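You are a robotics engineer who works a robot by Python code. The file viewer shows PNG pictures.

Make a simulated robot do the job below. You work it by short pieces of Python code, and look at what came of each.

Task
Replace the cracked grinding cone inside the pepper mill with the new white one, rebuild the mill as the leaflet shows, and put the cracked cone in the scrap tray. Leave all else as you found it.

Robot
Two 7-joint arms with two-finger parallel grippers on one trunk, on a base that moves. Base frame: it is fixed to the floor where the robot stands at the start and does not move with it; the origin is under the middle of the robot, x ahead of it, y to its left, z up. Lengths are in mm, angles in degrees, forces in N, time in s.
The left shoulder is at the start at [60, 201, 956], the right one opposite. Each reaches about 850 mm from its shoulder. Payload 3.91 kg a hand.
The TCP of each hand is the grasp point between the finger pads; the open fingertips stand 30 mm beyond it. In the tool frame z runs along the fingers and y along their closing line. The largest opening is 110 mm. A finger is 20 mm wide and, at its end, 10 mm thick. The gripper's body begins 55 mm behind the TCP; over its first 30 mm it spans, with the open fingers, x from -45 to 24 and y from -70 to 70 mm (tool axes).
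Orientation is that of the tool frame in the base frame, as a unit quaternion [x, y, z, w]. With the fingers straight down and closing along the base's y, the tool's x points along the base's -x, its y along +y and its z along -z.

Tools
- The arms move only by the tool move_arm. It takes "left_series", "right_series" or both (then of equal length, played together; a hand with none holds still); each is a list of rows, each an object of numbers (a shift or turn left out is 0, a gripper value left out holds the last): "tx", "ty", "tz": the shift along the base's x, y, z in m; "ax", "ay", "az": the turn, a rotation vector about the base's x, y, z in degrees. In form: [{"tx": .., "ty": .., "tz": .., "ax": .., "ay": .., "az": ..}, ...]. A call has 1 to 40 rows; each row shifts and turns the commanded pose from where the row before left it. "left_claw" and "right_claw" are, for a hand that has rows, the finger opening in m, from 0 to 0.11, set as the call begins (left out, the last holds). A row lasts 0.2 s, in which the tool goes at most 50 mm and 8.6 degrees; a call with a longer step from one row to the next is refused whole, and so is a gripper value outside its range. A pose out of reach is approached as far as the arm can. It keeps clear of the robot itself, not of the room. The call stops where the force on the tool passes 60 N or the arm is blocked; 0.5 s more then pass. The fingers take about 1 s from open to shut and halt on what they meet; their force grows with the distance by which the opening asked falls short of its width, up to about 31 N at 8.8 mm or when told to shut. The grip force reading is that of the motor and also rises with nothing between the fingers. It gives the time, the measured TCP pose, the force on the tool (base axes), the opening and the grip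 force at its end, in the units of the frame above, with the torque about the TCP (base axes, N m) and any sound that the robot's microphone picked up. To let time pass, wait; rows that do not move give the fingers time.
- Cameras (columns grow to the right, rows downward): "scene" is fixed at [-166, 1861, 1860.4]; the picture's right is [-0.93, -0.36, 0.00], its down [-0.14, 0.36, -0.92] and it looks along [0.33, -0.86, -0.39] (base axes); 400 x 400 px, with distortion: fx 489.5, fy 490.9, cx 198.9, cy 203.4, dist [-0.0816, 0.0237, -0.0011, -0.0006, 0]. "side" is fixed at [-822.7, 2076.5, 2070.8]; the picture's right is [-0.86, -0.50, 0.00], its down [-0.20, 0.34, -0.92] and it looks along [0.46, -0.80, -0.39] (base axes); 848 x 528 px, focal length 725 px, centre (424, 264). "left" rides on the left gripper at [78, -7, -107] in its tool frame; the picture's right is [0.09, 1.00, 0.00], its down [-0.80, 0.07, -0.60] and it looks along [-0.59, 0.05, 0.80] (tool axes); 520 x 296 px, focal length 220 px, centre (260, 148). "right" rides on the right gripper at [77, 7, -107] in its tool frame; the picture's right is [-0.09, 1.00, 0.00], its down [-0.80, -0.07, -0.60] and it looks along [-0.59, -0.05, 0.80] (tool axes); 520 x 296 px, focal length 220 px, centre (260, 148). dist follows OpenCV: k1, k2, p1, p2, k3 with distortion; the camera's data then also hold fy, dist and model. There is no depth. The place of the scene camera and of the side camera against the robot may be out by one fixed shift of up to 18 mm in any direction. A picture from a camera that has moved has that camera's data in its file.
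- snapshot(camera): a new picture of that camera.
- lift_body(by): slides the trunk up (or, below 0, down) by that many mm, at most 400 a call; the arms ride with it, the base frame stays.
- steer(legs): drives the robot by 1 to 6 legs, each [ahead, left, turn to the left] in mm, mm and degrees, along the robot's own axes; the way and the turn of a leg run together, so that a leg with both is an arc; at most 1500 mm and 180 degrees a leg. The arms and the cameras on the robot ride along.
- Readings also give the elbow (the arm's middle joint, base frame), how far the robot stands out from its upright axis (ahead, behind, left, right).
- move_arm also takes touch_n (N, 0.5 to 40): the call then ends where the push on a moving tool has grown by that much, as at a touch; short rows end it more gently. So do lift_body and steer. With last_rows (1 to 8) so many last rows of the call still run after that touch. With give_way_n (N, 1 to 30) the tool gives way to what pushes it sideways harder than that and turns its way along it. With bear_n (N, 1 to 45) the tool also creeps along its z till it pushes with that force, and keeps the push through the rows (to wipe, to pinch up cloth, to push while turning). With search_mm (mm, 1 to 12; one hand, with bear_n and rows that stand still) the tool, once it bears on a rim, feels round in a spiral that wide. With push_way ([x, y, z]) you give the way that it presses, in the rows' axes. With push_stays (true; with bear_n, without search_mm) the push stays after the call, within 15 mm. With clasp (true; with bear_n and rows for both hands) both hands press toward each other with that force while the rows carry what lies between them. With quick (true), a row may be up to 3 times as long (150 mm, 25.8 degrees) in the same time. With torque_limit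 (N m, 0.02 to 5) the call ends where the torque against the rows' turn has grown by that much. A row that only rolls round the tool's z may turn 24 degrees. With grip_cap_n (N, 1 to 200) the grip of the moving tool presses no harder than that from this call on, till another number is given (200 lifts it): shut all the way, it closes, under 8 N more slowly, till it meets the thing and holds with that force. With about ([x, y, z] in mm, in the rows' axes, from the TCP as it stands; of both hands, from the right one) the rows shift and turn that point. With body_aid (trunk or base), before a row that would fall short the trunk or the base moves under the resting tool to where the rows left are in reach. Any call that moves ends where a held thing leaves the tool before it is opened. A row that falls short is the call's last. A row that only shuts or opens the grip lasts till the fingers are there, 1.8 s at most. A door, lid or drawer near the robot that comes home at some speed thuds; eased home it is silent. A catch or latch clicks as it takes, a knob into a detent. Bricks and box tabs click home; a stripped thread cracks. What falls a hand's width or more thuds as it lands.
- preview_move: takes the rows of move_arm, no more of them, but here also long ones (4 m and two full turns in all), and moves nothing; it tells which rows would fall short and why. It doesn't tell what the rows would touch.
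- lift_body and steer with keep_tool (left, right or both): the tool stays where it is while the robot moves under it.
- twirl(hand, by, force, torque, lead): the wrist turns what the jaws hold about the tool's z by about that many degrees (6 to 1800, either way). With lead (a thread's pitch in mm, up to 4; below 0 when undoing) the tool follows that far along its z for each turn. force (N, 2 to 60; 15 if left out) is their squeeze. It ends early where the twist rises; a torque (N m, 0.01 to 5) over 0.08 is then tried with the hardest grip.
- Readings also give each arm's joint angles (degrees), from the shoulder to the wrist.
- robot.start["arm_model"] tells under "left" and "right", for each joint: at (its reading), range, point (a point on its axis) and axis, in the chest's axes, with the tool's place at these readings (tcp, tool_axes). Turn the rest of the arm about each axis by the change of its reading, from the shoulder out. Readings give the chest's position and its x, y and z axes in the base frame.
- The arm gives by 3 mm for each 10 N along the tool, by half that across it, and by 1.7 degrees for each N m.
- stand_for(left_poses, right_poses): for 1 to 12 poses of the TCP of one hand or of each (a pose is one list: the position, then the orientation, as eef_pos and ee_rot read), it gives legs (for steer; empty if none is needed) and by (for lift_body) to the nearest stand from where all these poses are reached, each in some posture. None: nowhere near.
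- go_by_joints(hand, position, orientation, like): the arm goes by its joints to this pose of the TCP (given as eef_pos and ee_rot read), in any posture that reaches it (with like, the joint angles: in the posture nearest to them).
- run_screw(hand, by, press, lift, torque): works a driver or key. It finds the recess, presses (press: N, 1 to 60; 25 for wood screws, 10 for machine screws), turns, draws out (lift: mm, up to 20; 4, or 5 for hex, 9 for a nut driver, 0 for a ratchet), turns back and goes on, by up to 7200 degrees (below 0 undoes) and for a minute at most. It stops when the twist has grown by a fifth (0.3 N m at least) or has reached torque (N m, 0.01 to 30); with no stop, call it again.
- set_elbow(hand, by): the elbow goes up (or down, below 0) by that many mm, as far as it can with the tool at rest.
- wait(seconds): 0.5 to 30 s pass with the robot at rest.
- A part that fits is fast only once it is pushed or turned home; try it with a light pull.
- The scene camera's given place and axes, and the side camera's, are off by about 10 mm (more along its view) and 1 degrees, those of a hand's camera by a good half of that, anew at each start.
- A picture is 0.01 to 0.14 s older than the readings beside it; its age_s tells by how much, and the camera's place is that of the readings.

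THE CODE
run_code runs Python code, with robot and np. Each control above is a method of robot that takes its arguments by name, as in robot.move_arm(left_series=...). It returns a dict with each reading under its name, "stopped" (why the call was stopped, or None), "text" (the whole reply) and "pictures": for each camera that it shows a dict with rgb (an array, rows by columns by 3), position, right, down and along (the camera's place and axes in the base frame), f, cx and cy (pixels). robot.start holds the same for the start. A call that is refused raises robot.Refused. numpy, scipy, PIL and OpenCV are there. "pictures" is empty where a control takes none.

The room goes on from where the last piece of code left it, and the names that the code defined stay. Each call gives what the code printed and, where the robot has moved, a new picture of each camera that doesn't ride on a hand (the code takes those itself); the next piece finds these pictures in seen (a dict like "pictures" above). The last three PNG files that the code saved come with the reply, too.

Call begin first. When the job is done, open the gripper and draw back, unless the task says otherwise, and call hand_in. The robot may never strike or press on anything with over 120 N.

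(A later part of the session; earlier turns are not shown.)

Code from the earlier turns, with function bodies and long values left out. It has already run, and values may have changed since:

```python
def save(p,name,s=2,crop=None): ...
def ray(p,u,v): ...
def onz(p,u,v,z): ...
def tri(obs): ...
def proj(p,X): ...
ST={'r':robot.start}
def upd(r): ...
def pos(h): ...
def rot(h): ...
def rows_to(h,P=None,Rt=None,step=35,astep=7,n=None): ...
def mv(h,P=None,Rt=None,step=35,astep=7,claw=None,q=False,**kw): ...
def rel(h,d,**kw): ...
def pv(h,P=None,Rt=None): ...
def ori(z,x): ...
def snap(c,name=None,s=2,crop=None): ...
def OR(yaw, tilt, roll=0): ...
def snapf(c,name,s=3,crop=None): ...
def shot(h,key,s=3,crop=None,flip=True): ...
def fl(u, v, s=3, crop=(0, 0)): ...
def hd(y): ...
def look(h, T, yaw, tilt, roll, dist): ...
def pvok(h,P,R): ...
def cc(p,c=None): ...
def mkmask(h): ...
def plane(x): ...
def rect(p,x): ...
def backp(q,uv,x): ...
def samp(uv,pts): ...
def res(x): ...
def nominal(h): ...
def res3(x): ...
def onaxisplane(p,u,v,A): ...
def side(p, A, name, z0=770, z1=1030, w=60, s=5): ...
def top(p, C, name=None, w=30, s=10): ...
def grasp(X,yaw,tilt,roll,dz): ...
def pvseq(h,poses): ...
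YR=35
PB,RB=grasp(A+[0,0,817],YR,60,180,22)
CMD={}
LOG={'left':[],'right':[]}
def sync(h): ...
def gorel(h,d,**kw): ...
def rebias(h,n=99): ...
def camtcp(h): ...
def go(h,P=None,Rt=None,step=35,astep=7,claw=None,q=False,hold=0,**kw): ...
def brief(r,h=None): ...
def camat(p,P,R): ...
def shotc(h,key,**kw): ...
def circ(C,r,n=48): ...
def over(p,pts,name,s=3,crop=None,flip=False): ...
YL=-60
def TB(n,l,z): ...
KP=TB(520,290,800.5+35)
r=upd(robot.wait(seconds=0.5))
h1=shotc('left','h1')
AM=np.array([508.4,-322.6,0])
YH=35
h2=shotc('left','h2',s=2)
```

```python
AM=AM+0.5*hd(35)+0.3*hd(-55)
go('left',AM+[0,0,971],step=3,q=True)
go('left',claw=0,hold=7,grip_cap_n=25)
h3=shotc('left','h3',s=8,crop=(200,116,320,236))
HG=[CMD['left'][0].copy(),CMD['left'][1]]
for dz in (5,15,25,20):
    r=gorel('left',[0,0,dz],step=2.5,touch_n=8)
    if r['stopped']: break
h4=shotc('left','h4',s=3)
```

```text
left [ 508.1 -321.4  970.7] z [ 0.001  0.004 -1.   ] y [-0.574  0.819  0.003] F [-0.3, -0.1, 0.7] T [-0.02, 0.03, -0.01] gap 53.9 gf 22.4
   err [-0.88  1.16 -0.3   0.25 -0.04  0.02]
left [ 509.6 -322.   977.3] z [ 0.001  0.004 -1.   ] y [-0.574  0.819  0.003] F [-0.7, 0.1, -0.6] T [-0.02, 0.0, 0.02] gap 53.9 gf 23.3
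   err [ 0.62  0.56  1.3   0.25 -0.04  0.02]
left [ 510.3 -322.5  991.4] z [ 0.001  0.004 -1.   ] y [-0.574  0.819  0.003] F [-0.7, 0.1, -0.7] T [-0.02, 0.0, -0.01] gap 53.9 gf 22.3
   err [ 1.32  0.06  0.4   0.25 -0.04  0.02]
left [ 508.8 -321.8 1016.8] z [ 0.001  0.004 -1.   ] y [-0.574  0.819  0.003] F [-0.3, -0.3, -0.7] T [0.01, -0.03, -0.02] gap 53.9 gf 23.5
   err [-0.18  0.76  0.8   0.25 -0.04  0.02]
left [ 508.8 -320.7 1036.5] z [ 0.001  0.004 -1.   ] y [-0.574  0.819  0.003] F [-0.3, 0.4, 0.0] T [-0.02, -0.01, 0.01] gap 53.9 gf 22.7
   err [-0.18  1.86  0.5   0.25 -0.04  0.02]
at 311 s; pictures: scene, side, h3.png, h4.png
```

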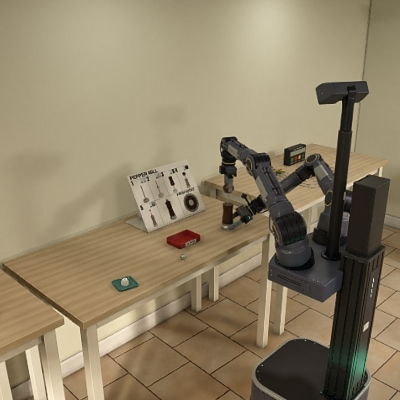

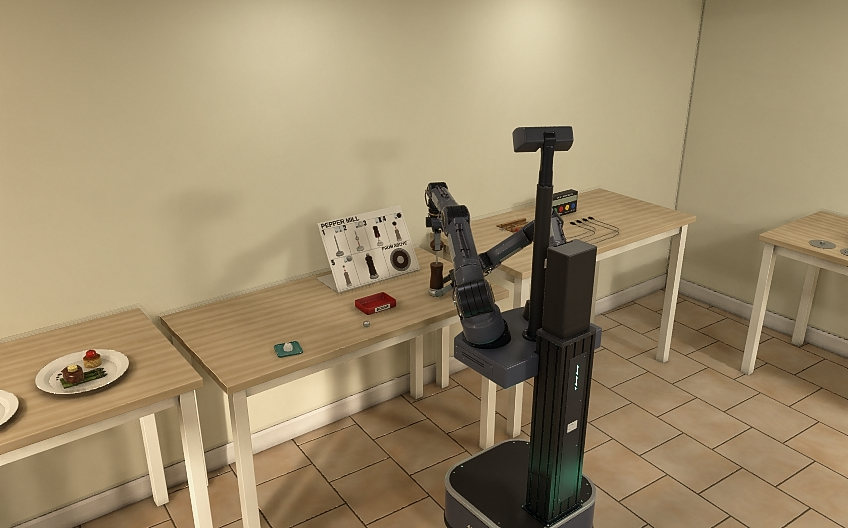

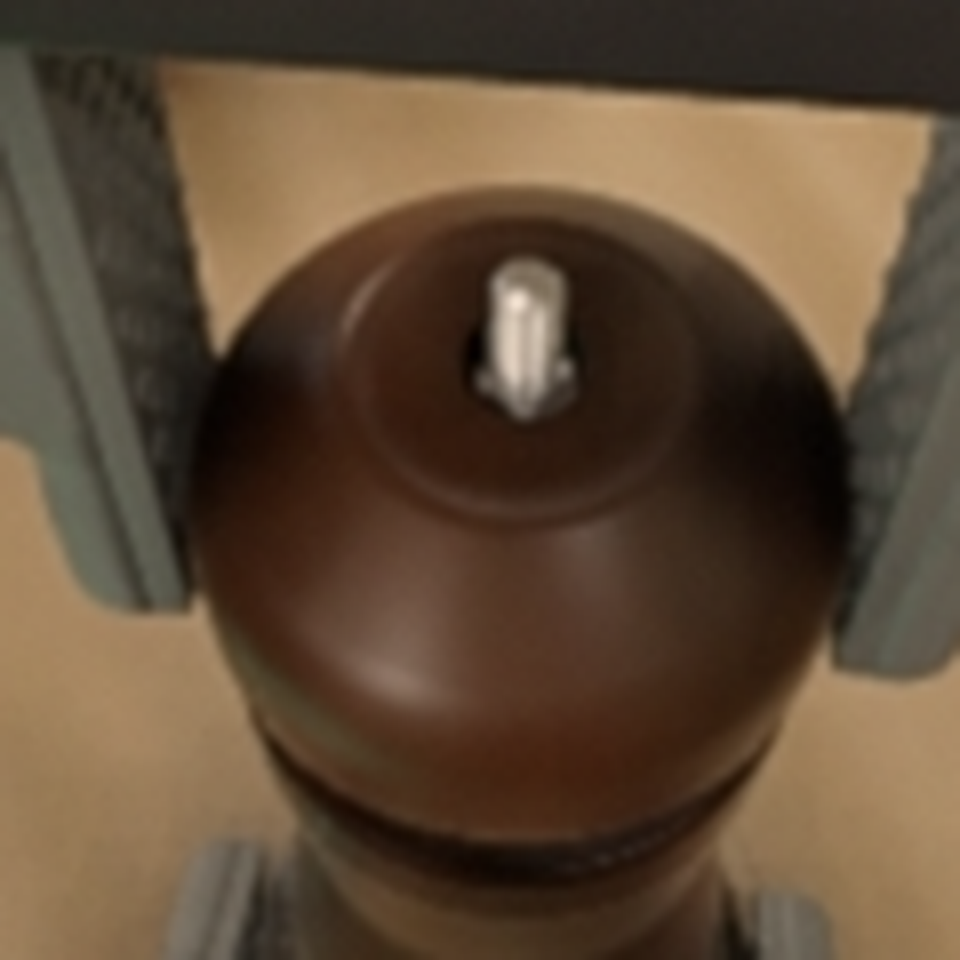

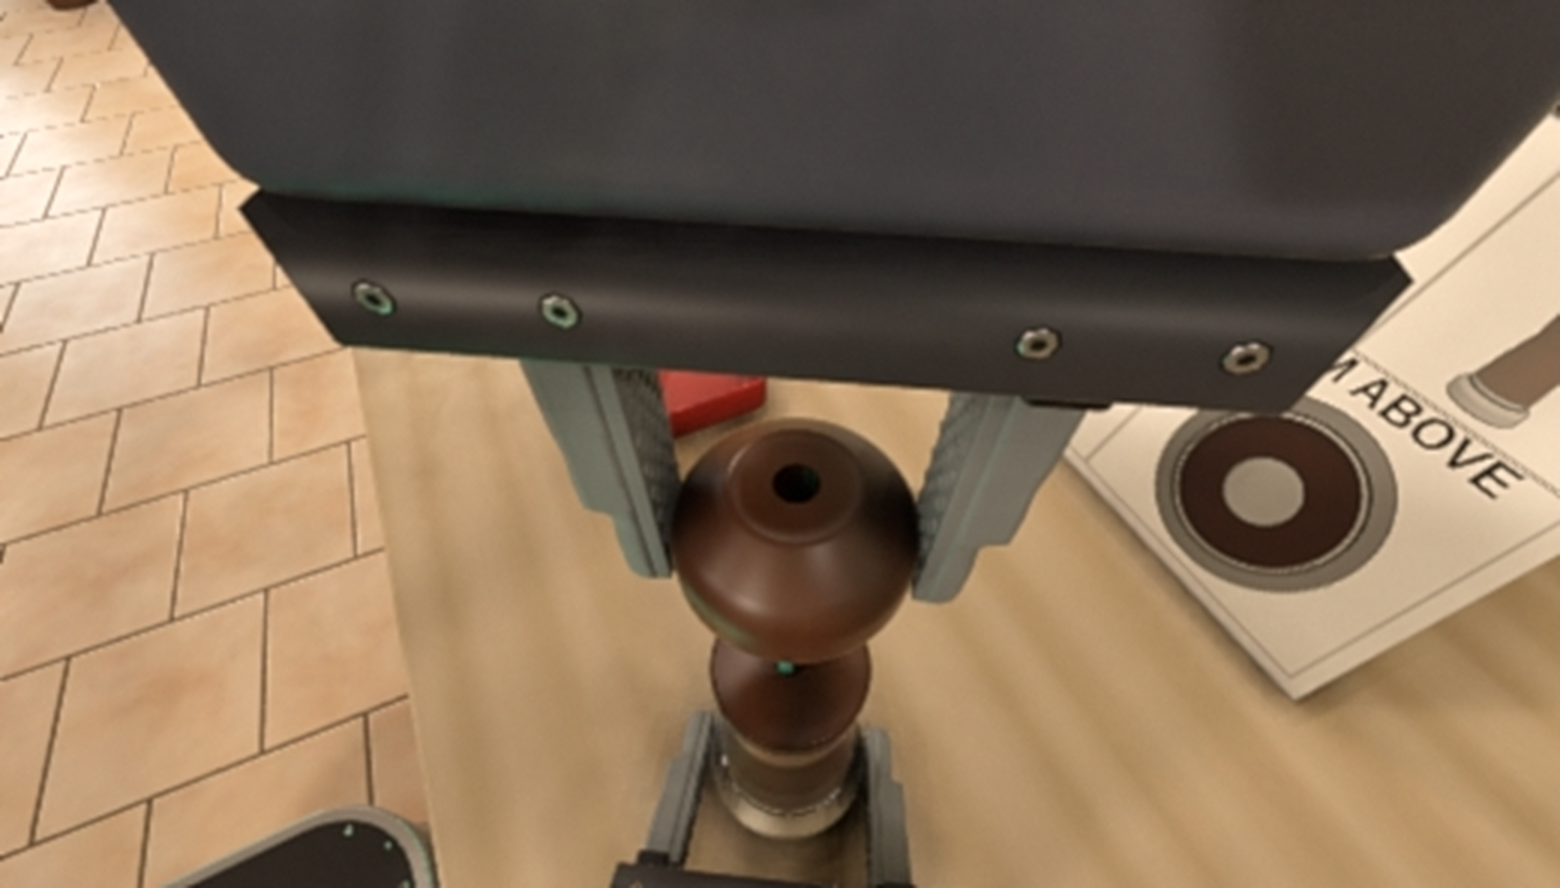

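```python
gorel('left',[0,0,25],q=True)
HP=TB(530,400,800.5+39)
go('left',HP+[0,0,220],q=True)
go('left',HP+[0,0,12],q=True)
r=go('left',HP+[0,0,-6],step=1,touch_n=2.5)
r=upd(robot.wait(seconds=0.5));brief(r,'left')
HSET=[CMD['left'][0].copy(),CMD['left'][1]]
h5=shotc('left','h5',s=8,crop=(200,116,320,236))
```

```text
left [642.  170.1 837.4] z [-0.001  0.004 -1.   ] y [-0.574  0.819  0.004] F [0.8, -0.4, 0.3] T [-0.03, 0.02, 0.01] gap 53.9 gf 22.4
  > stopped in row 15 (left hand): the force on the tool changed by as much as was asked; the commanded pose now lies on the row's line, as far along as the tool got
left [642.  170.3 837.4] z [-0.001  0.004 -1.   ] y [-0.574  0.819  0.004] F [0.4, -0.4, -0.1] T [-0.01, 0.02, -0.02] gap 53.9 gf 23.1
at 321 s; pictures: scene, side, h5.png
```

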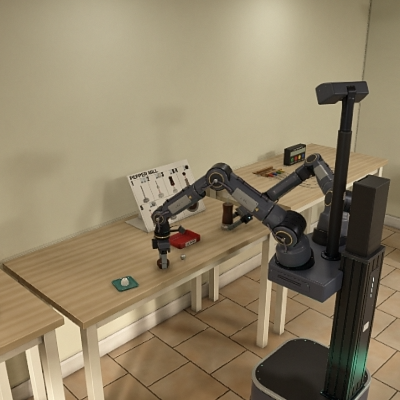

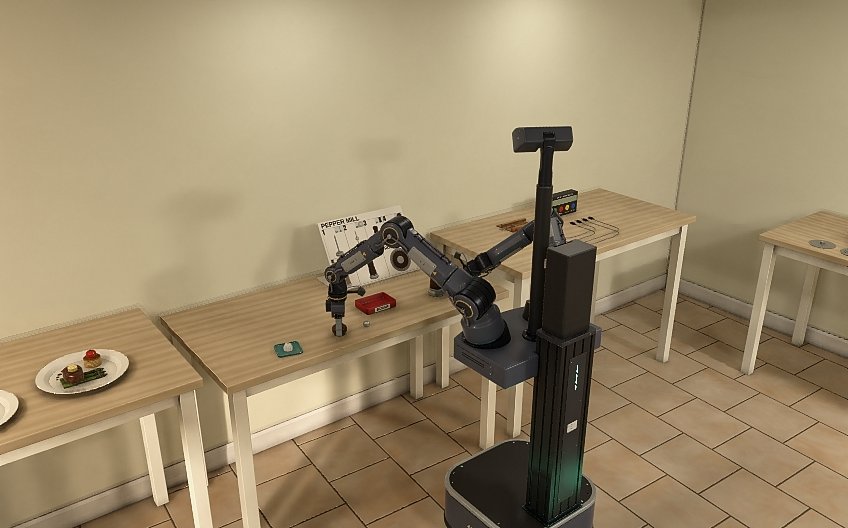

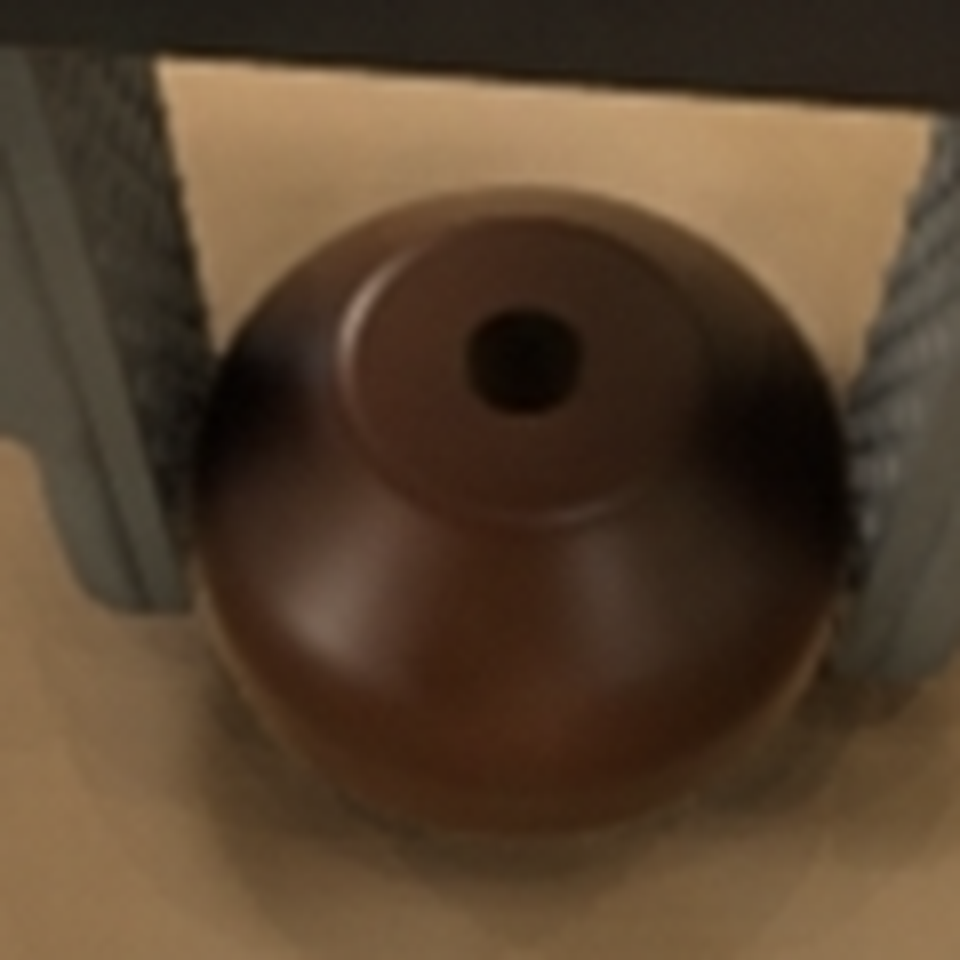

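```python
go('left',claw=85,hold=5,q=True)
h6=shotc('left','h6',s=8,crop=(200,116,320,236))
gorel('left',[0,0,50],step=10,q=True)
go('left',HP+[0,0,220],q=True)
go('left',AM+[0,0,1050],q=True)
print(ST['r']['left_joint angles'],ST['r']['trunk travel left (down, up)'])
pvseq('left',[(AM+[0,0,938],OR(YH,0)),(AM+[0,0,1100],OR(YH,0)),(AM+[0,0,1125],OR(YH,0))])
go('left',AM+[0,0,985],step=15,hold=2)
d1=shotc('left','d1',s=3)
```

```text
[-34.8, 70.0, -19.2, 24.1, 0.0, 96.3, 83.9] [-500.0, 90.0]
left hand would fall short: row 3 (row 3: joint 4 at its end (1 is at the shoulder); short by 23.0 mm and 0.0 degrees; the last pose is in reach with the trunk moved by 50.0 mm; with body_aid the robot looks for a place from which the rows are in reach)
left [ 509.2 -321.4  988.5] z [-0.002  0.006 -1.   ] y [-0.574  0.819  0.006] F [0.2, -1.2, 0.6] T [0.01, 0.01, -0.01] gap 84.9 gf 0.0
   err [0.22 1.16 3.5  0.33 0.1  0.02]
at 332 s; pictures: scene, side, h6.png, d1.png
```

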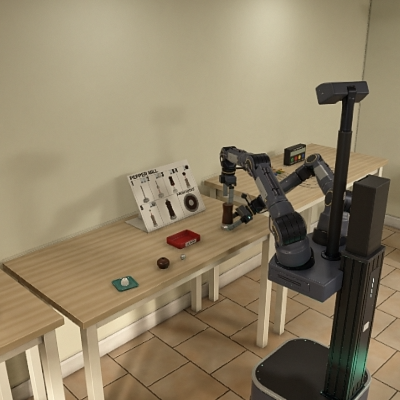

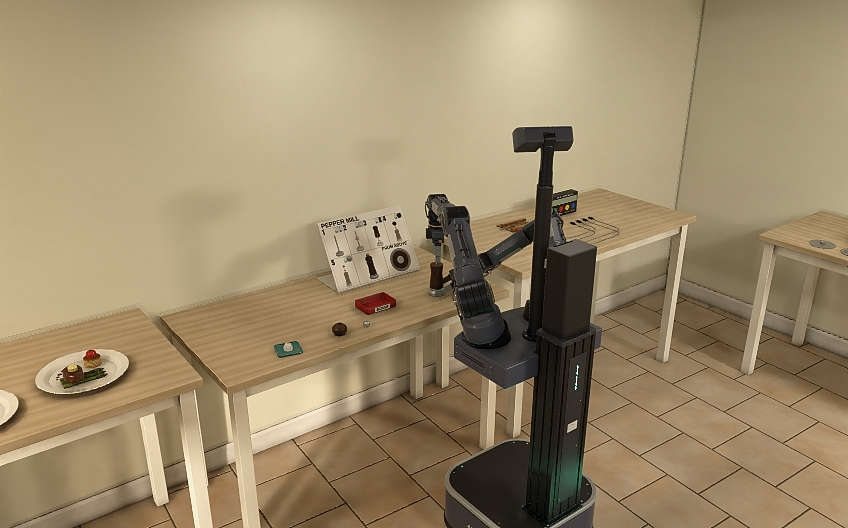

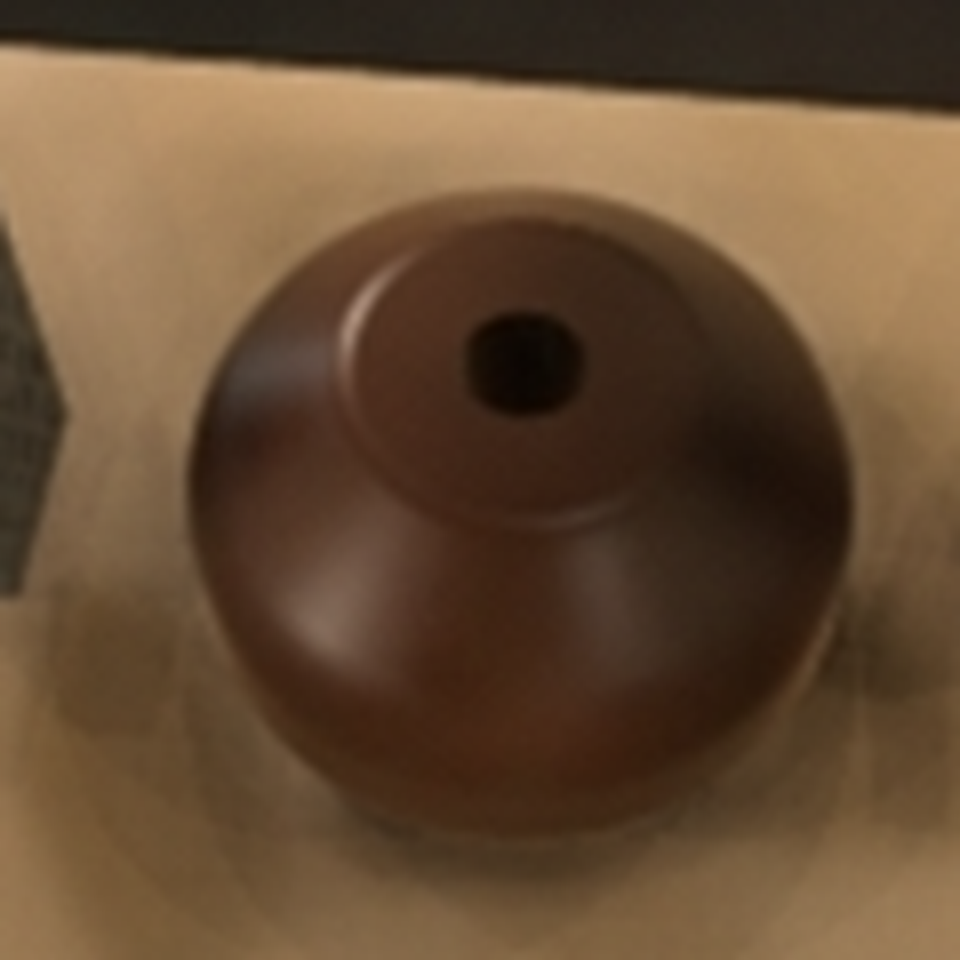

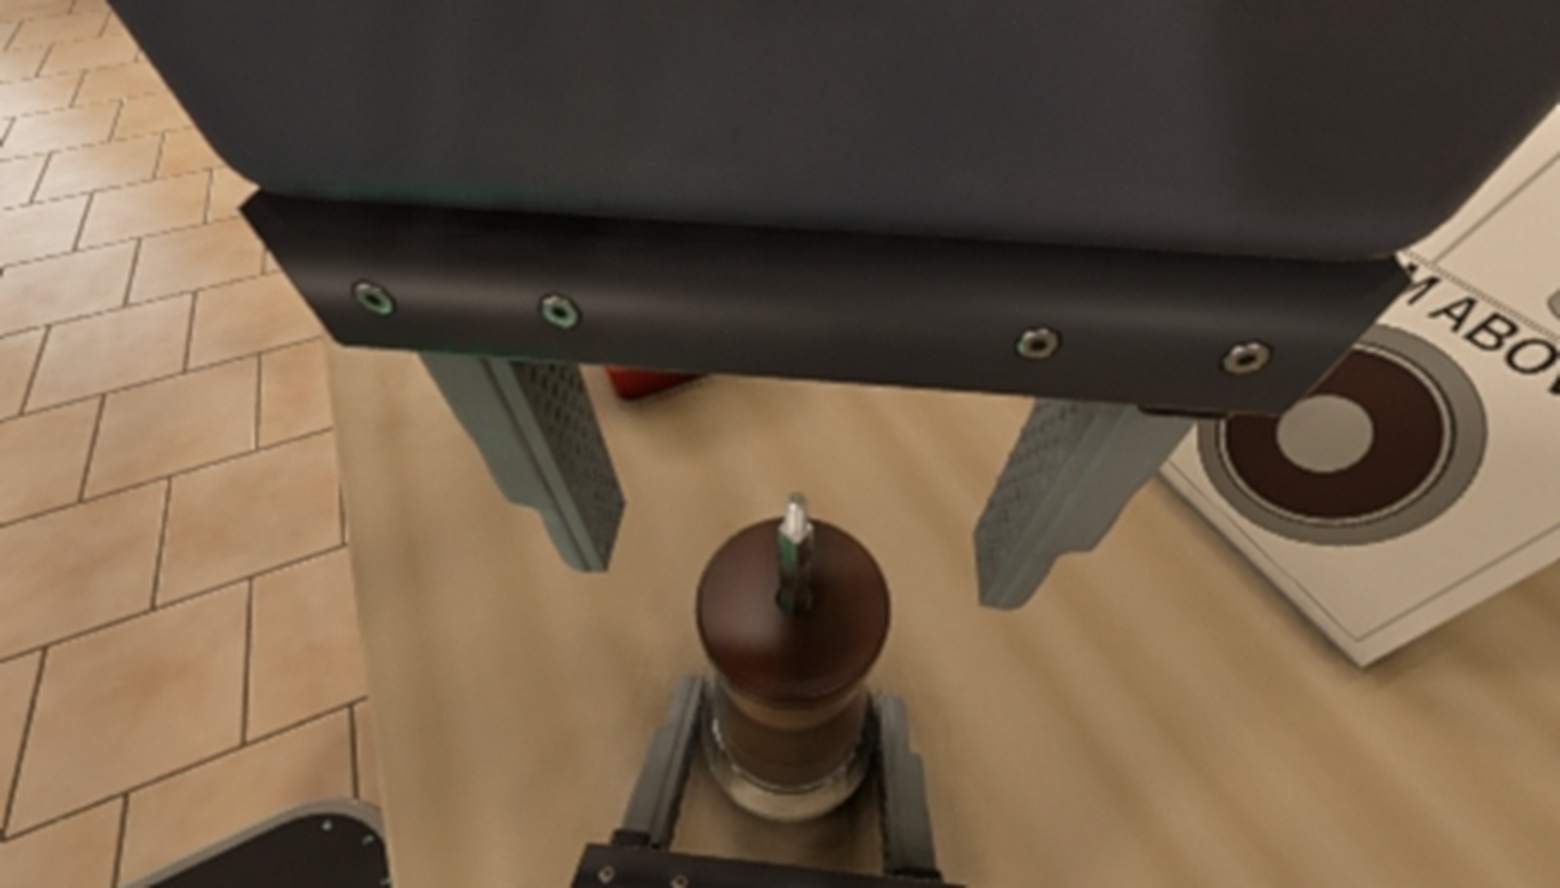

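```python
go('left',AM+[0,0,1050],q=True)
go('right',claw=110,hold=5)
gorel('right',-hd(YR)*30+[0,0,25],step=10)
r=upd(robot.steer(legs=[[70,0,0]],keep_tool='both')); brief(r); print(r['robot x, y, heading'],r['left_joint angles'],r['right_joint angles'])
sync('left');sync('right')
pvseq('left',[(AM+[0,0,938],OR(YH,0)),(AM+[0,0,1100],OR(YH,0)),(AM+[0,0,1140],OR(YH,0))])
```

```text
right [ 492.9 -332.4  828.4] z [ 0.712  0.494 -0.499] y [ 0.57  -0.821  0.001] F [-0.4, -0.2, 0.7] T [0.0, -0.01, -0.01] gap 110.1 gf 0.1
   err [-0.79 -1.17  0.9  -0.02 -0.12 -0.23]
right [ 467.9 -348.1  853. ] z [ 0.711  0.497 -0.498] y [ 0.572 -0.82  -0.002] F [-0.6, 0.3, 0.9] T [-0.01, -0.02, 0.0] gap 110.1 gf 0.1
   err [-1.22  0.34  0.5   0.17 -0.06 -0.12]
left [ 512.1 -320.9 1053.4] z [ 0.001  0.004 -1.   ] y [-0.574  0.819  0.003] F [0.0, -0.1, -0.7] T [0.0, -0.03, 0.04] gap 84.9 gf 0.0
right [ 469.5 -348.7  853.5] z [ 0.71   0.496 -0.5  ] y [ 0.573 -0.82   0.   ] F [-0.2, 0.0, 0.1] T [-0.04, 0.01, 0.05] gap 110.1 gf 0.0
[45.8, -59.5, -22.2] [-43.1, 55.2, -19.9, 54.7, -1.3, 82.2, 87.7] [50.0, 62.5, 46.6, 112.1, 46.2, 3.4, 42.2]
every row is in reach
at 338 s; pictures: scene, side
```

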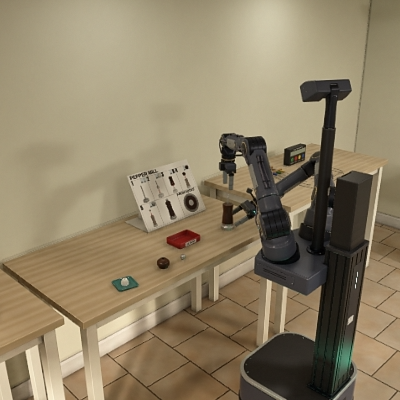

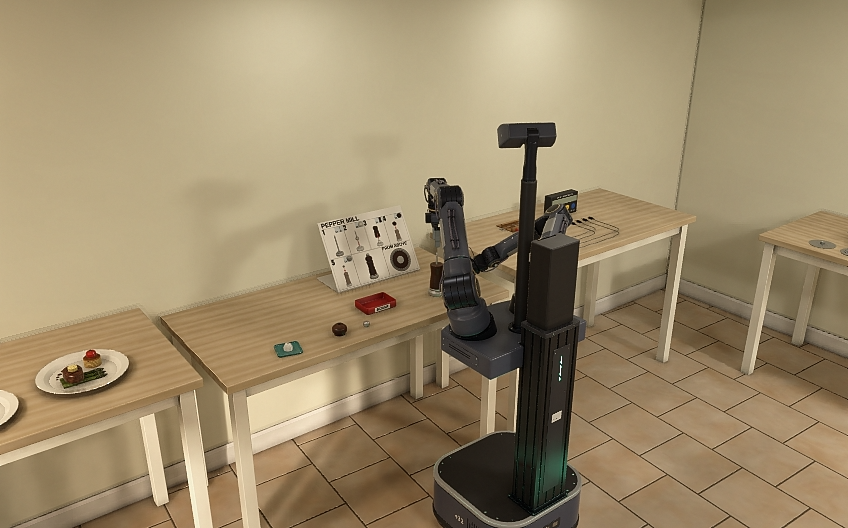

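```python
PB=grasp(AM+[0,0,817],YR,60,180,22)[0];PB[2]=827.5
for d,z in [(28,20),(22,15),(16,10),(10,6),(5,3)]: go('right',PB-hd(YR)*d+[0,0,z],RB,q=True)
print(np.round(LOG['right'],1))
def rebias_p(h,n=99):
    b=np.mean(LOG[h][-n:],0); print('bias',b.round(2),'sd',np.std(LOG[h][-n:],0).round(2),len(LOG[h][-n:]))
    CMD[h][0]=CMD[h][0]+b[:3];LOG[h]=[]
rebias_p('right')
go('right',PB,RB,hold=2)
b4=shotc('right','b4',flip=False)
over(b4,np.vstack([circ(AM+[0,0,800.5],36),circ(AM+[0,0,816],36)]),'b4.png',5,(170,70,370,210))
for y,z in [(30,1040),(40,1030),(32,1020),(38,1010),(35,1000),(35,990)]: go('left',AM+[0,0,z],OR(y,0),q=True)
rebias('left')
go('left',AM+[0,0,955],OR(YH,0),step=10,hold=2)
d2=shotc('left','d2',s=3)
over(d2,np.vstack([circ(AM+[0,0,933],25.5,36),circ(AM+[0,0,981],2.5,8)]),'d2.png',8,(200,60,320,180),True)
```

```text
[[ 0.2 -1.1  0.4 -0.  -0.  -0.1]
 [ 1.   0.8  0.2  0.1  0.  -0. ]
 [-0.2 -0.7 -0.6 -0.  -0.  -0.1]
 [-0.6  1.5 -1.5 -0.  -0.  -0.1]
 [ 1.  -0.3  0.  -0.  -0.  -0.1]]
bias [ 0.3   0.04 -0.3   0.01 -0.01 -0.05] sd [0.65 0.97 0.69 0.04 0.01 0.02] 5
right [ 492.8 -331.9  825.7] z [ 0.71   0.496 -0.5  ] y [ 0.573 -0.82   0.   ] F [-0.5, -0.3, -0.2] T [0.03, -0.03, 0.0] gap 110.1 gf 0.1
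   err [-0.57  1.59 -1.8  -0.01 -0.01 -0.06]
bias [-0.2  -1.04 -0.77  0.05 -0.04 -0.15] sd [1.14 0.45 0.65 0.15 0.05 0.06] 6
left [ 508.1 -322.2  953.6] z [ 0.  0. -1.] y [-0.572  0.82   0.   ] F [-0.3, -0.7, -0.1] T [-0.02, -0.02, 0.03] gap 84.9 gf 0.2
   err [-0.88  0.36 -1.4   0.    0.   -0.09]
at 347 s; pictures: scene, side, b4.png, d2.png
```

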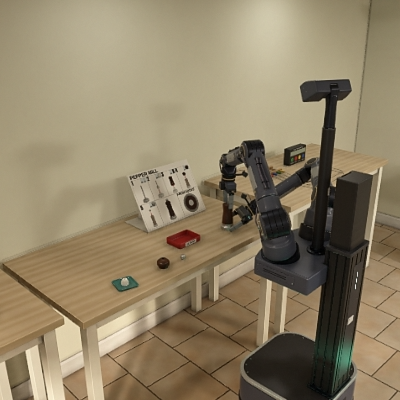

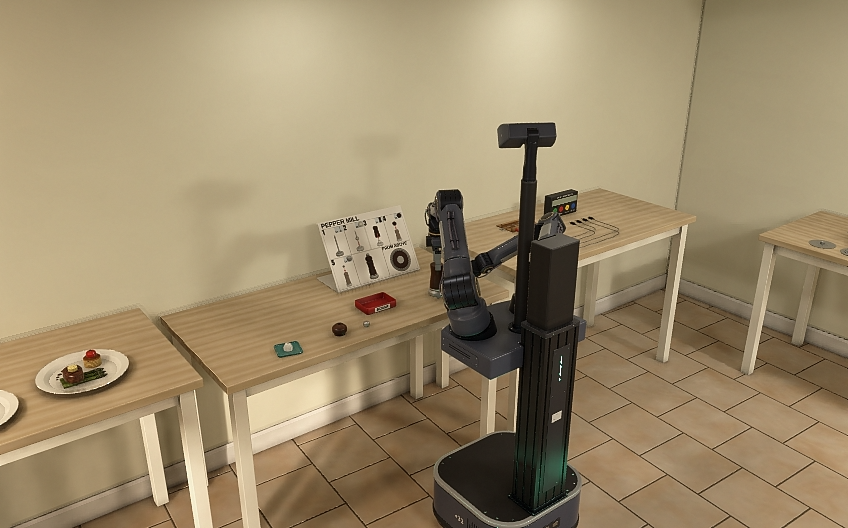

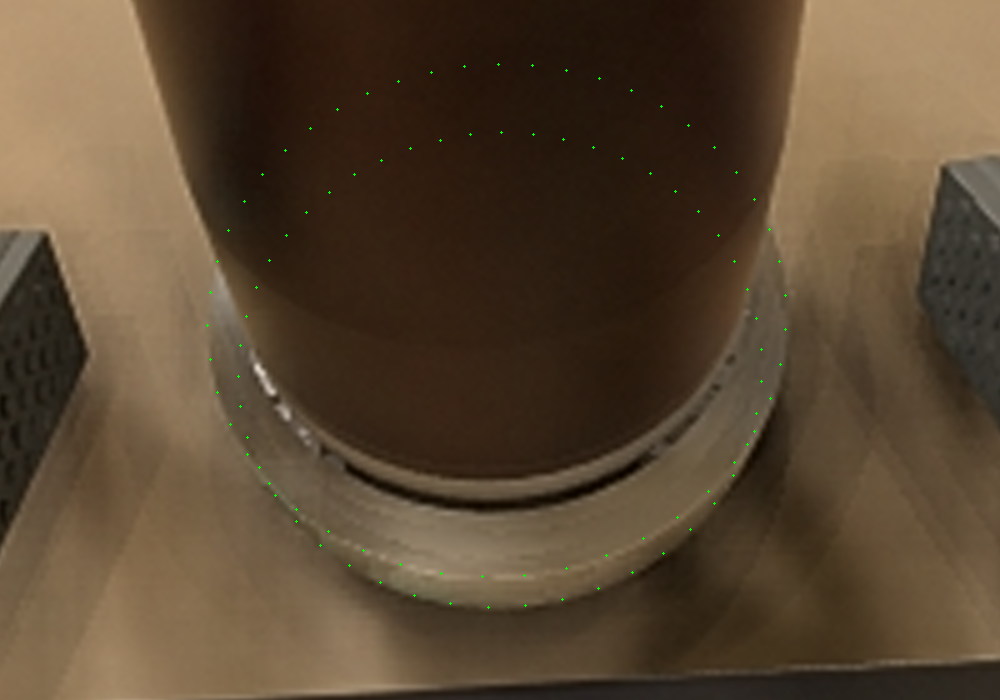

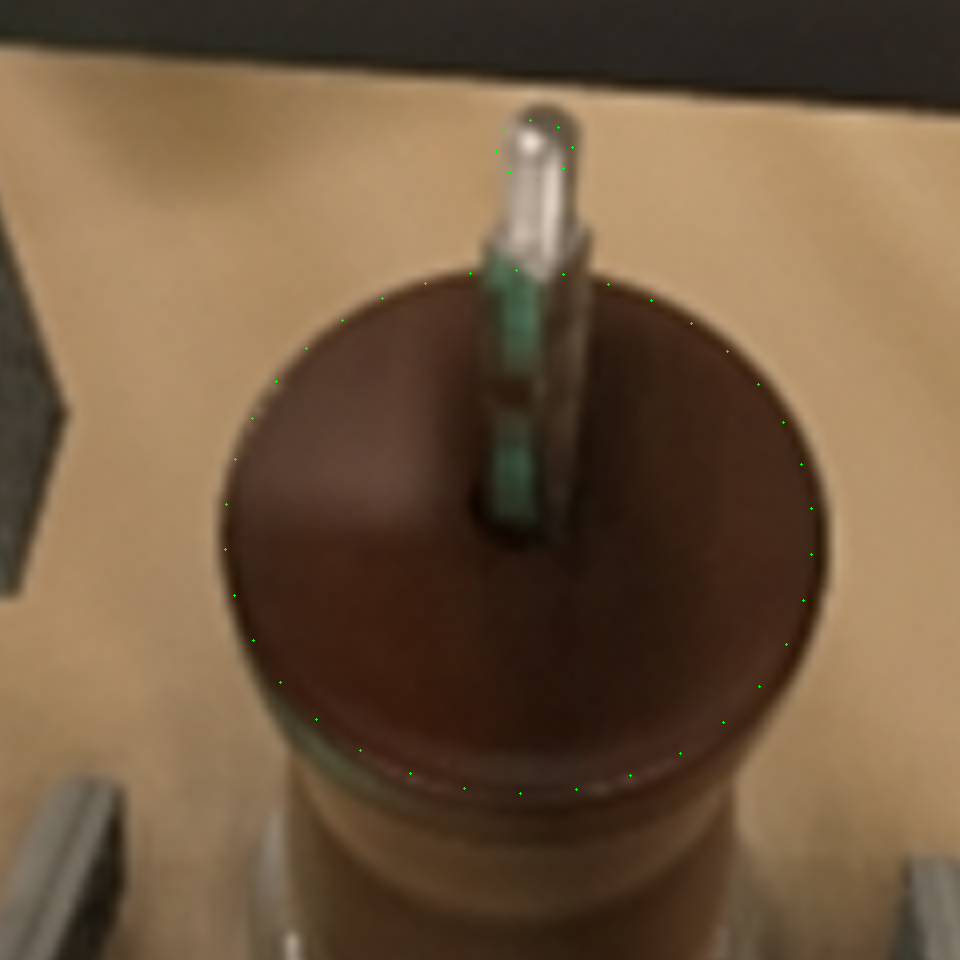

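```python
go('right',claw=0,hold=6)
go('left',AM+0.5*hd(-55)+[0,0,942],step=5,hold=2,q=True)
d3=shotc('left','d3',s=8,crop=(200,96,320,216))
go('left',claw=0,hold=7,grip_cap_n=30)
DG=[CMD['left'][0].copy(),CMD['left'][1]]
d4=shotc('left','d4',s=8,crop=(200,96,320,216))
for dz in (5,15,30):
    r=gorel('left',[0,0,dz],step=2.5,touch_n=8)
    if r['stopped']: break
b5=shotc('right','b5',flip=False)
```

```text
right [ 493.1 -332.2  826. ] z [ 0.709  0.501 -0.496] y [ 0.575 -0.818 -0.004] F [-2.1, 1.1, -0.7] T [0.09, -0.06, 0.03] gap 71.2 gf 31.1
   err [-0.27  1.29 -1.5   0.32 -0.07  0.11]
left [ 507.8 -321.8  942.8] z [-0.003  0.003 -1.   ] y [-0.578  0.816  0.004] F [-0.6, -0.5, 3.1] T [0.11, 0.03, -0.02] gap 53.4 gf 30.9
   err [-1.47  1.17  0.8   0.18  0.18  0.28]
left [ 509.1 -323.   945.9] z [ 0.  0. -1.] y [-0.578  0.816  0.   ] F [0.4, 0.3, -1.8] T [0.02, 0.02, 0.01] gap 53.4 gf 30.7
   err [-0.17 -0.03 -1.1   0.    0.    0.28]
left [ 508.2 -321.4  962.2] z [ 0.  0. -1.] y [-0.576  0.817  0.   ] F [0.5, -0.4, -1.3] T [0.01, -0.02, 0.0] gap 53.4 gf 30.8
   err [-1.07  1.57  0.2   0.    0.    0.17]
left [ 509.5 -321.7  991.7] z [ 0.001 -0.002 -1.   ] y [-0.576  0.817 -0.002] F [-0.9, -0.2, -1.9] T [-0.04, 0.04, 0.03] gap 53.4 gf 31.0
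   err [ 0.23  1.27 -0.3  -0.11 -0.03  0.17]
at 358 s; pictures: scene, side, d3.png, d4.png, b5.png
```

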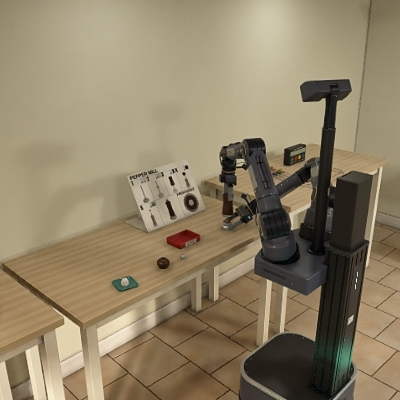

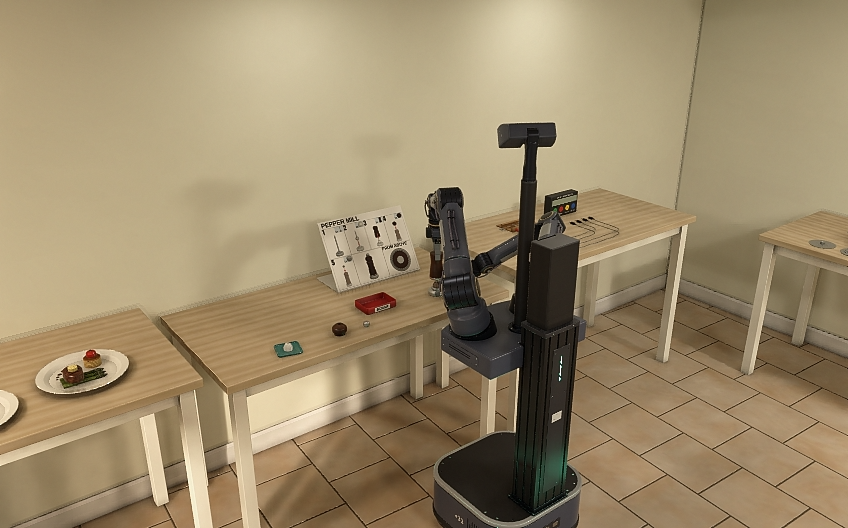

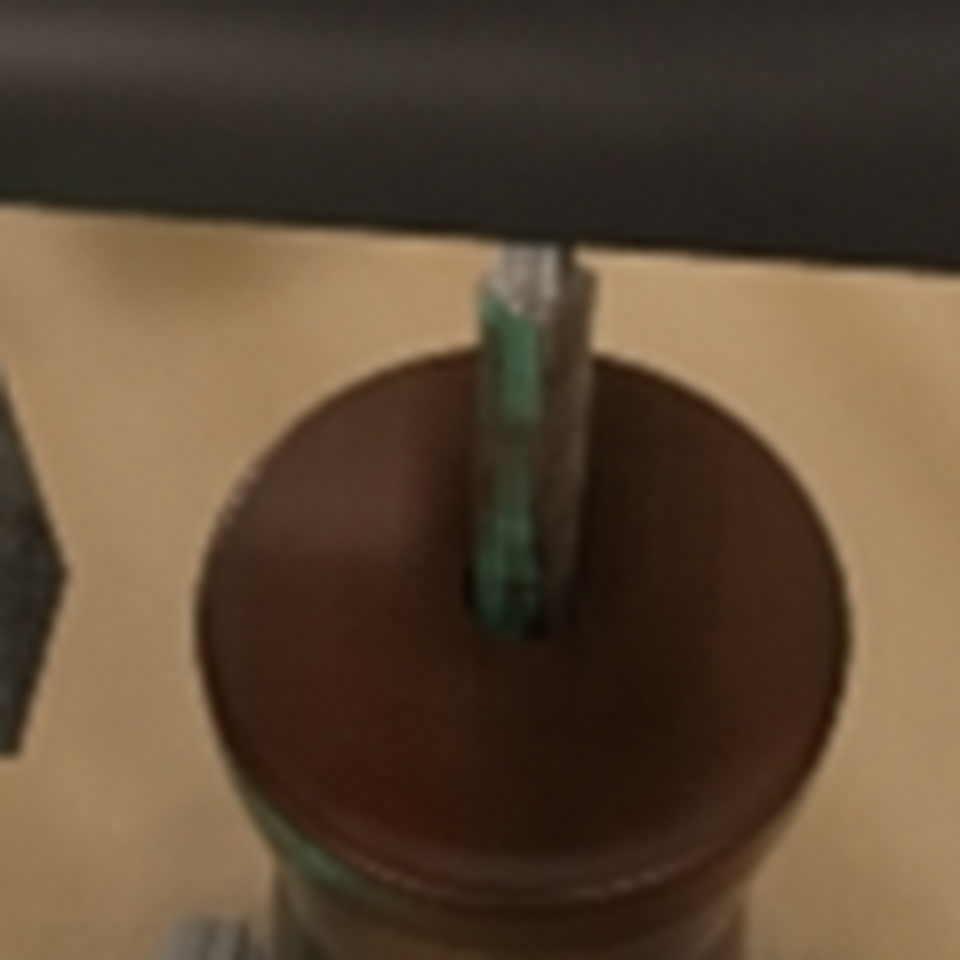

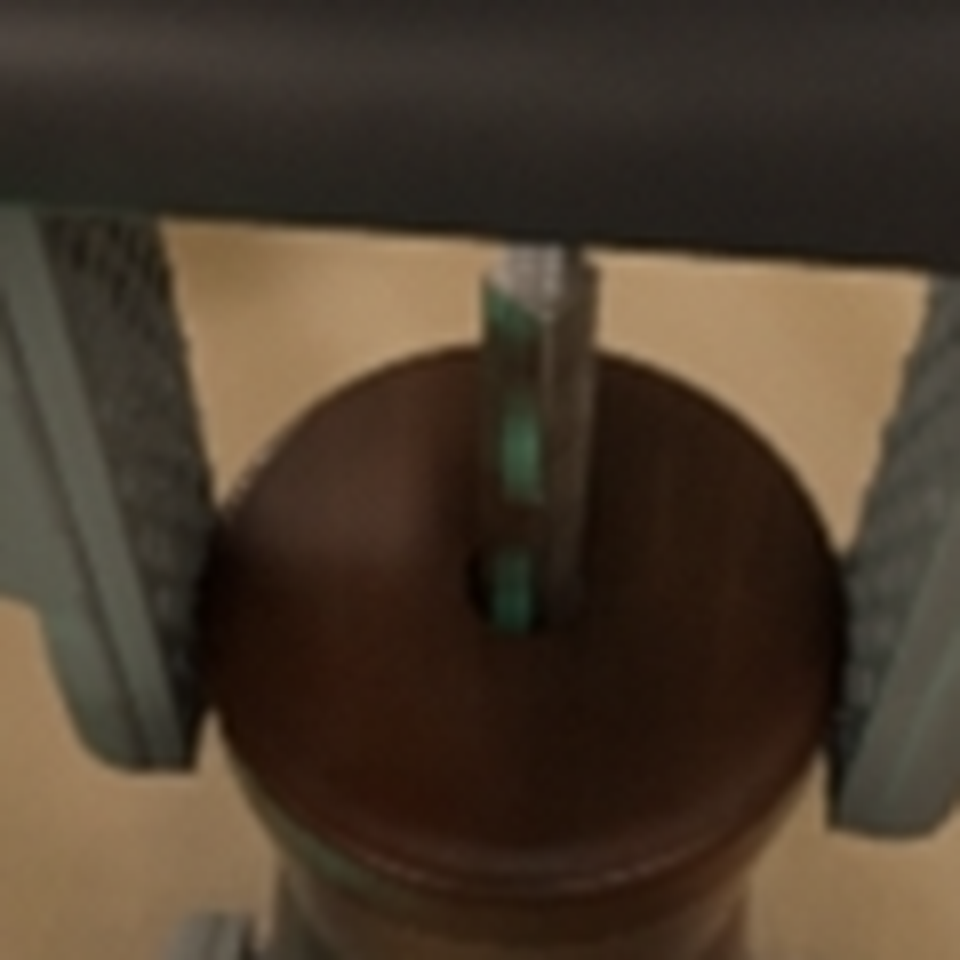

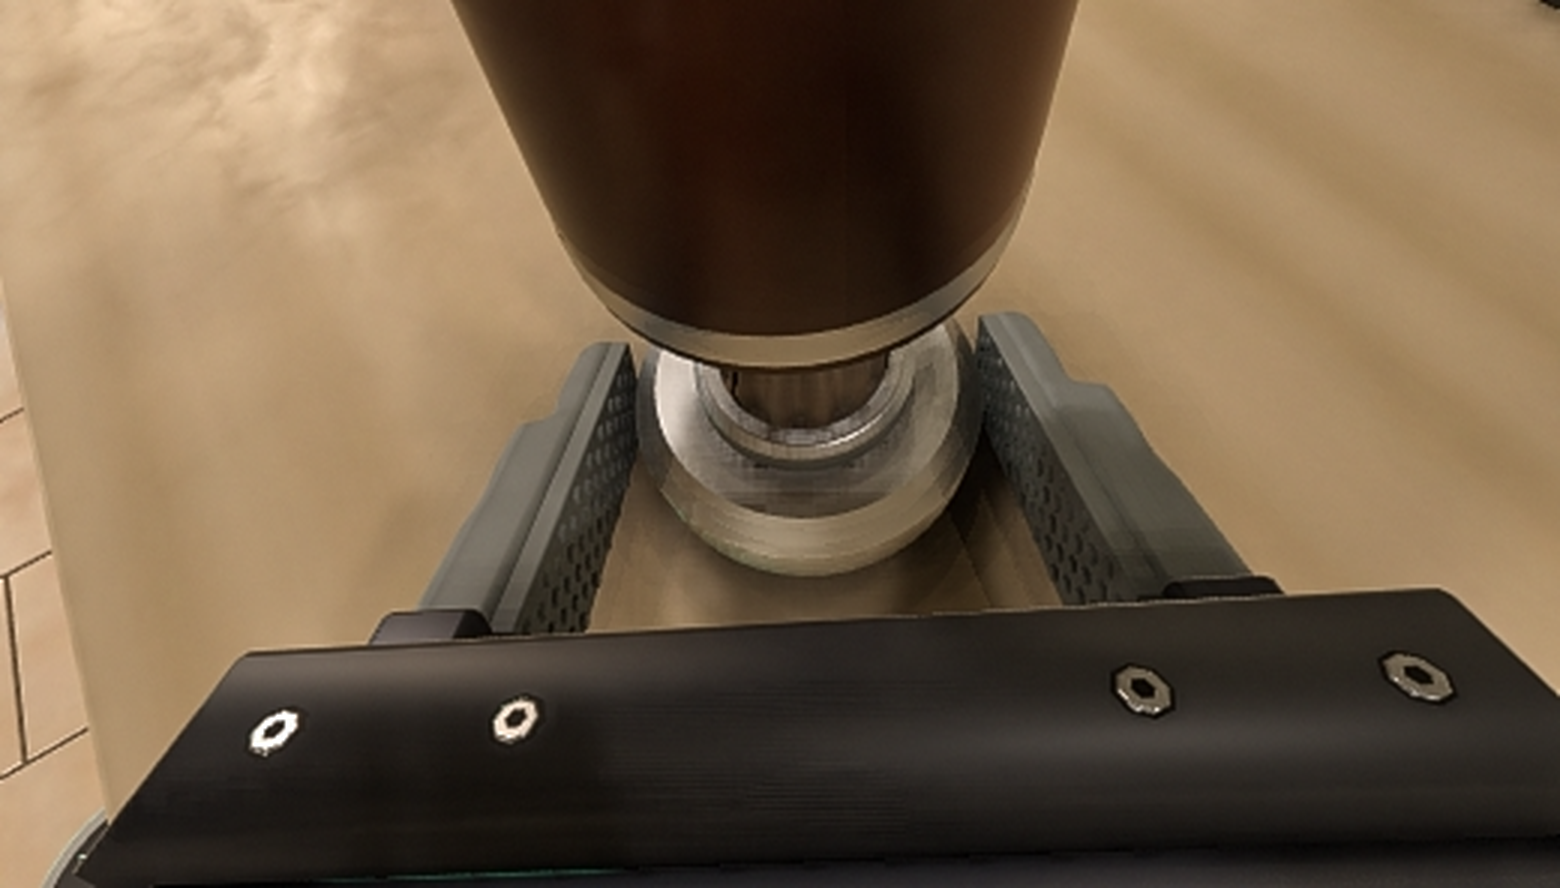

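```python
for dz in (60,70):
    r=gorel('left',[0,0,dz],step=4,touch_n=8)
    if r['stopped']: break
d5=shotc('left','d5',s=8,crop=(200,96,320,216))
b6=shotc('right','b6',flip=False)
save(snap('scene'),'s.png',8,(195,150,265,240))
```

```text
left [ 508.6 -323.1 1052.9] z [ 0.  0. -1.] y [-0.576  0.817  0.   ] F [-0.9, -1.1, -0.8] T [-0.04, -0.01, 0.0] gap 53.4 gf 30.5
   err [-0.67 -0.13  0.9   0.    0.    0.17]
left [ 509.2 -322.9 1121.8] z [ 0.  0. -1.] y [-0.576  0.817  0.   ] F [0.7, 0.3, -1.5] T [0.05, 0.0, 0.01] gap 53.4 gf 30.8
   err [-0.07  0.07 -0.2   0.    0.    0.17]
at 366 s; pictures: scene, side, d5.png, b6.png, s.png
```

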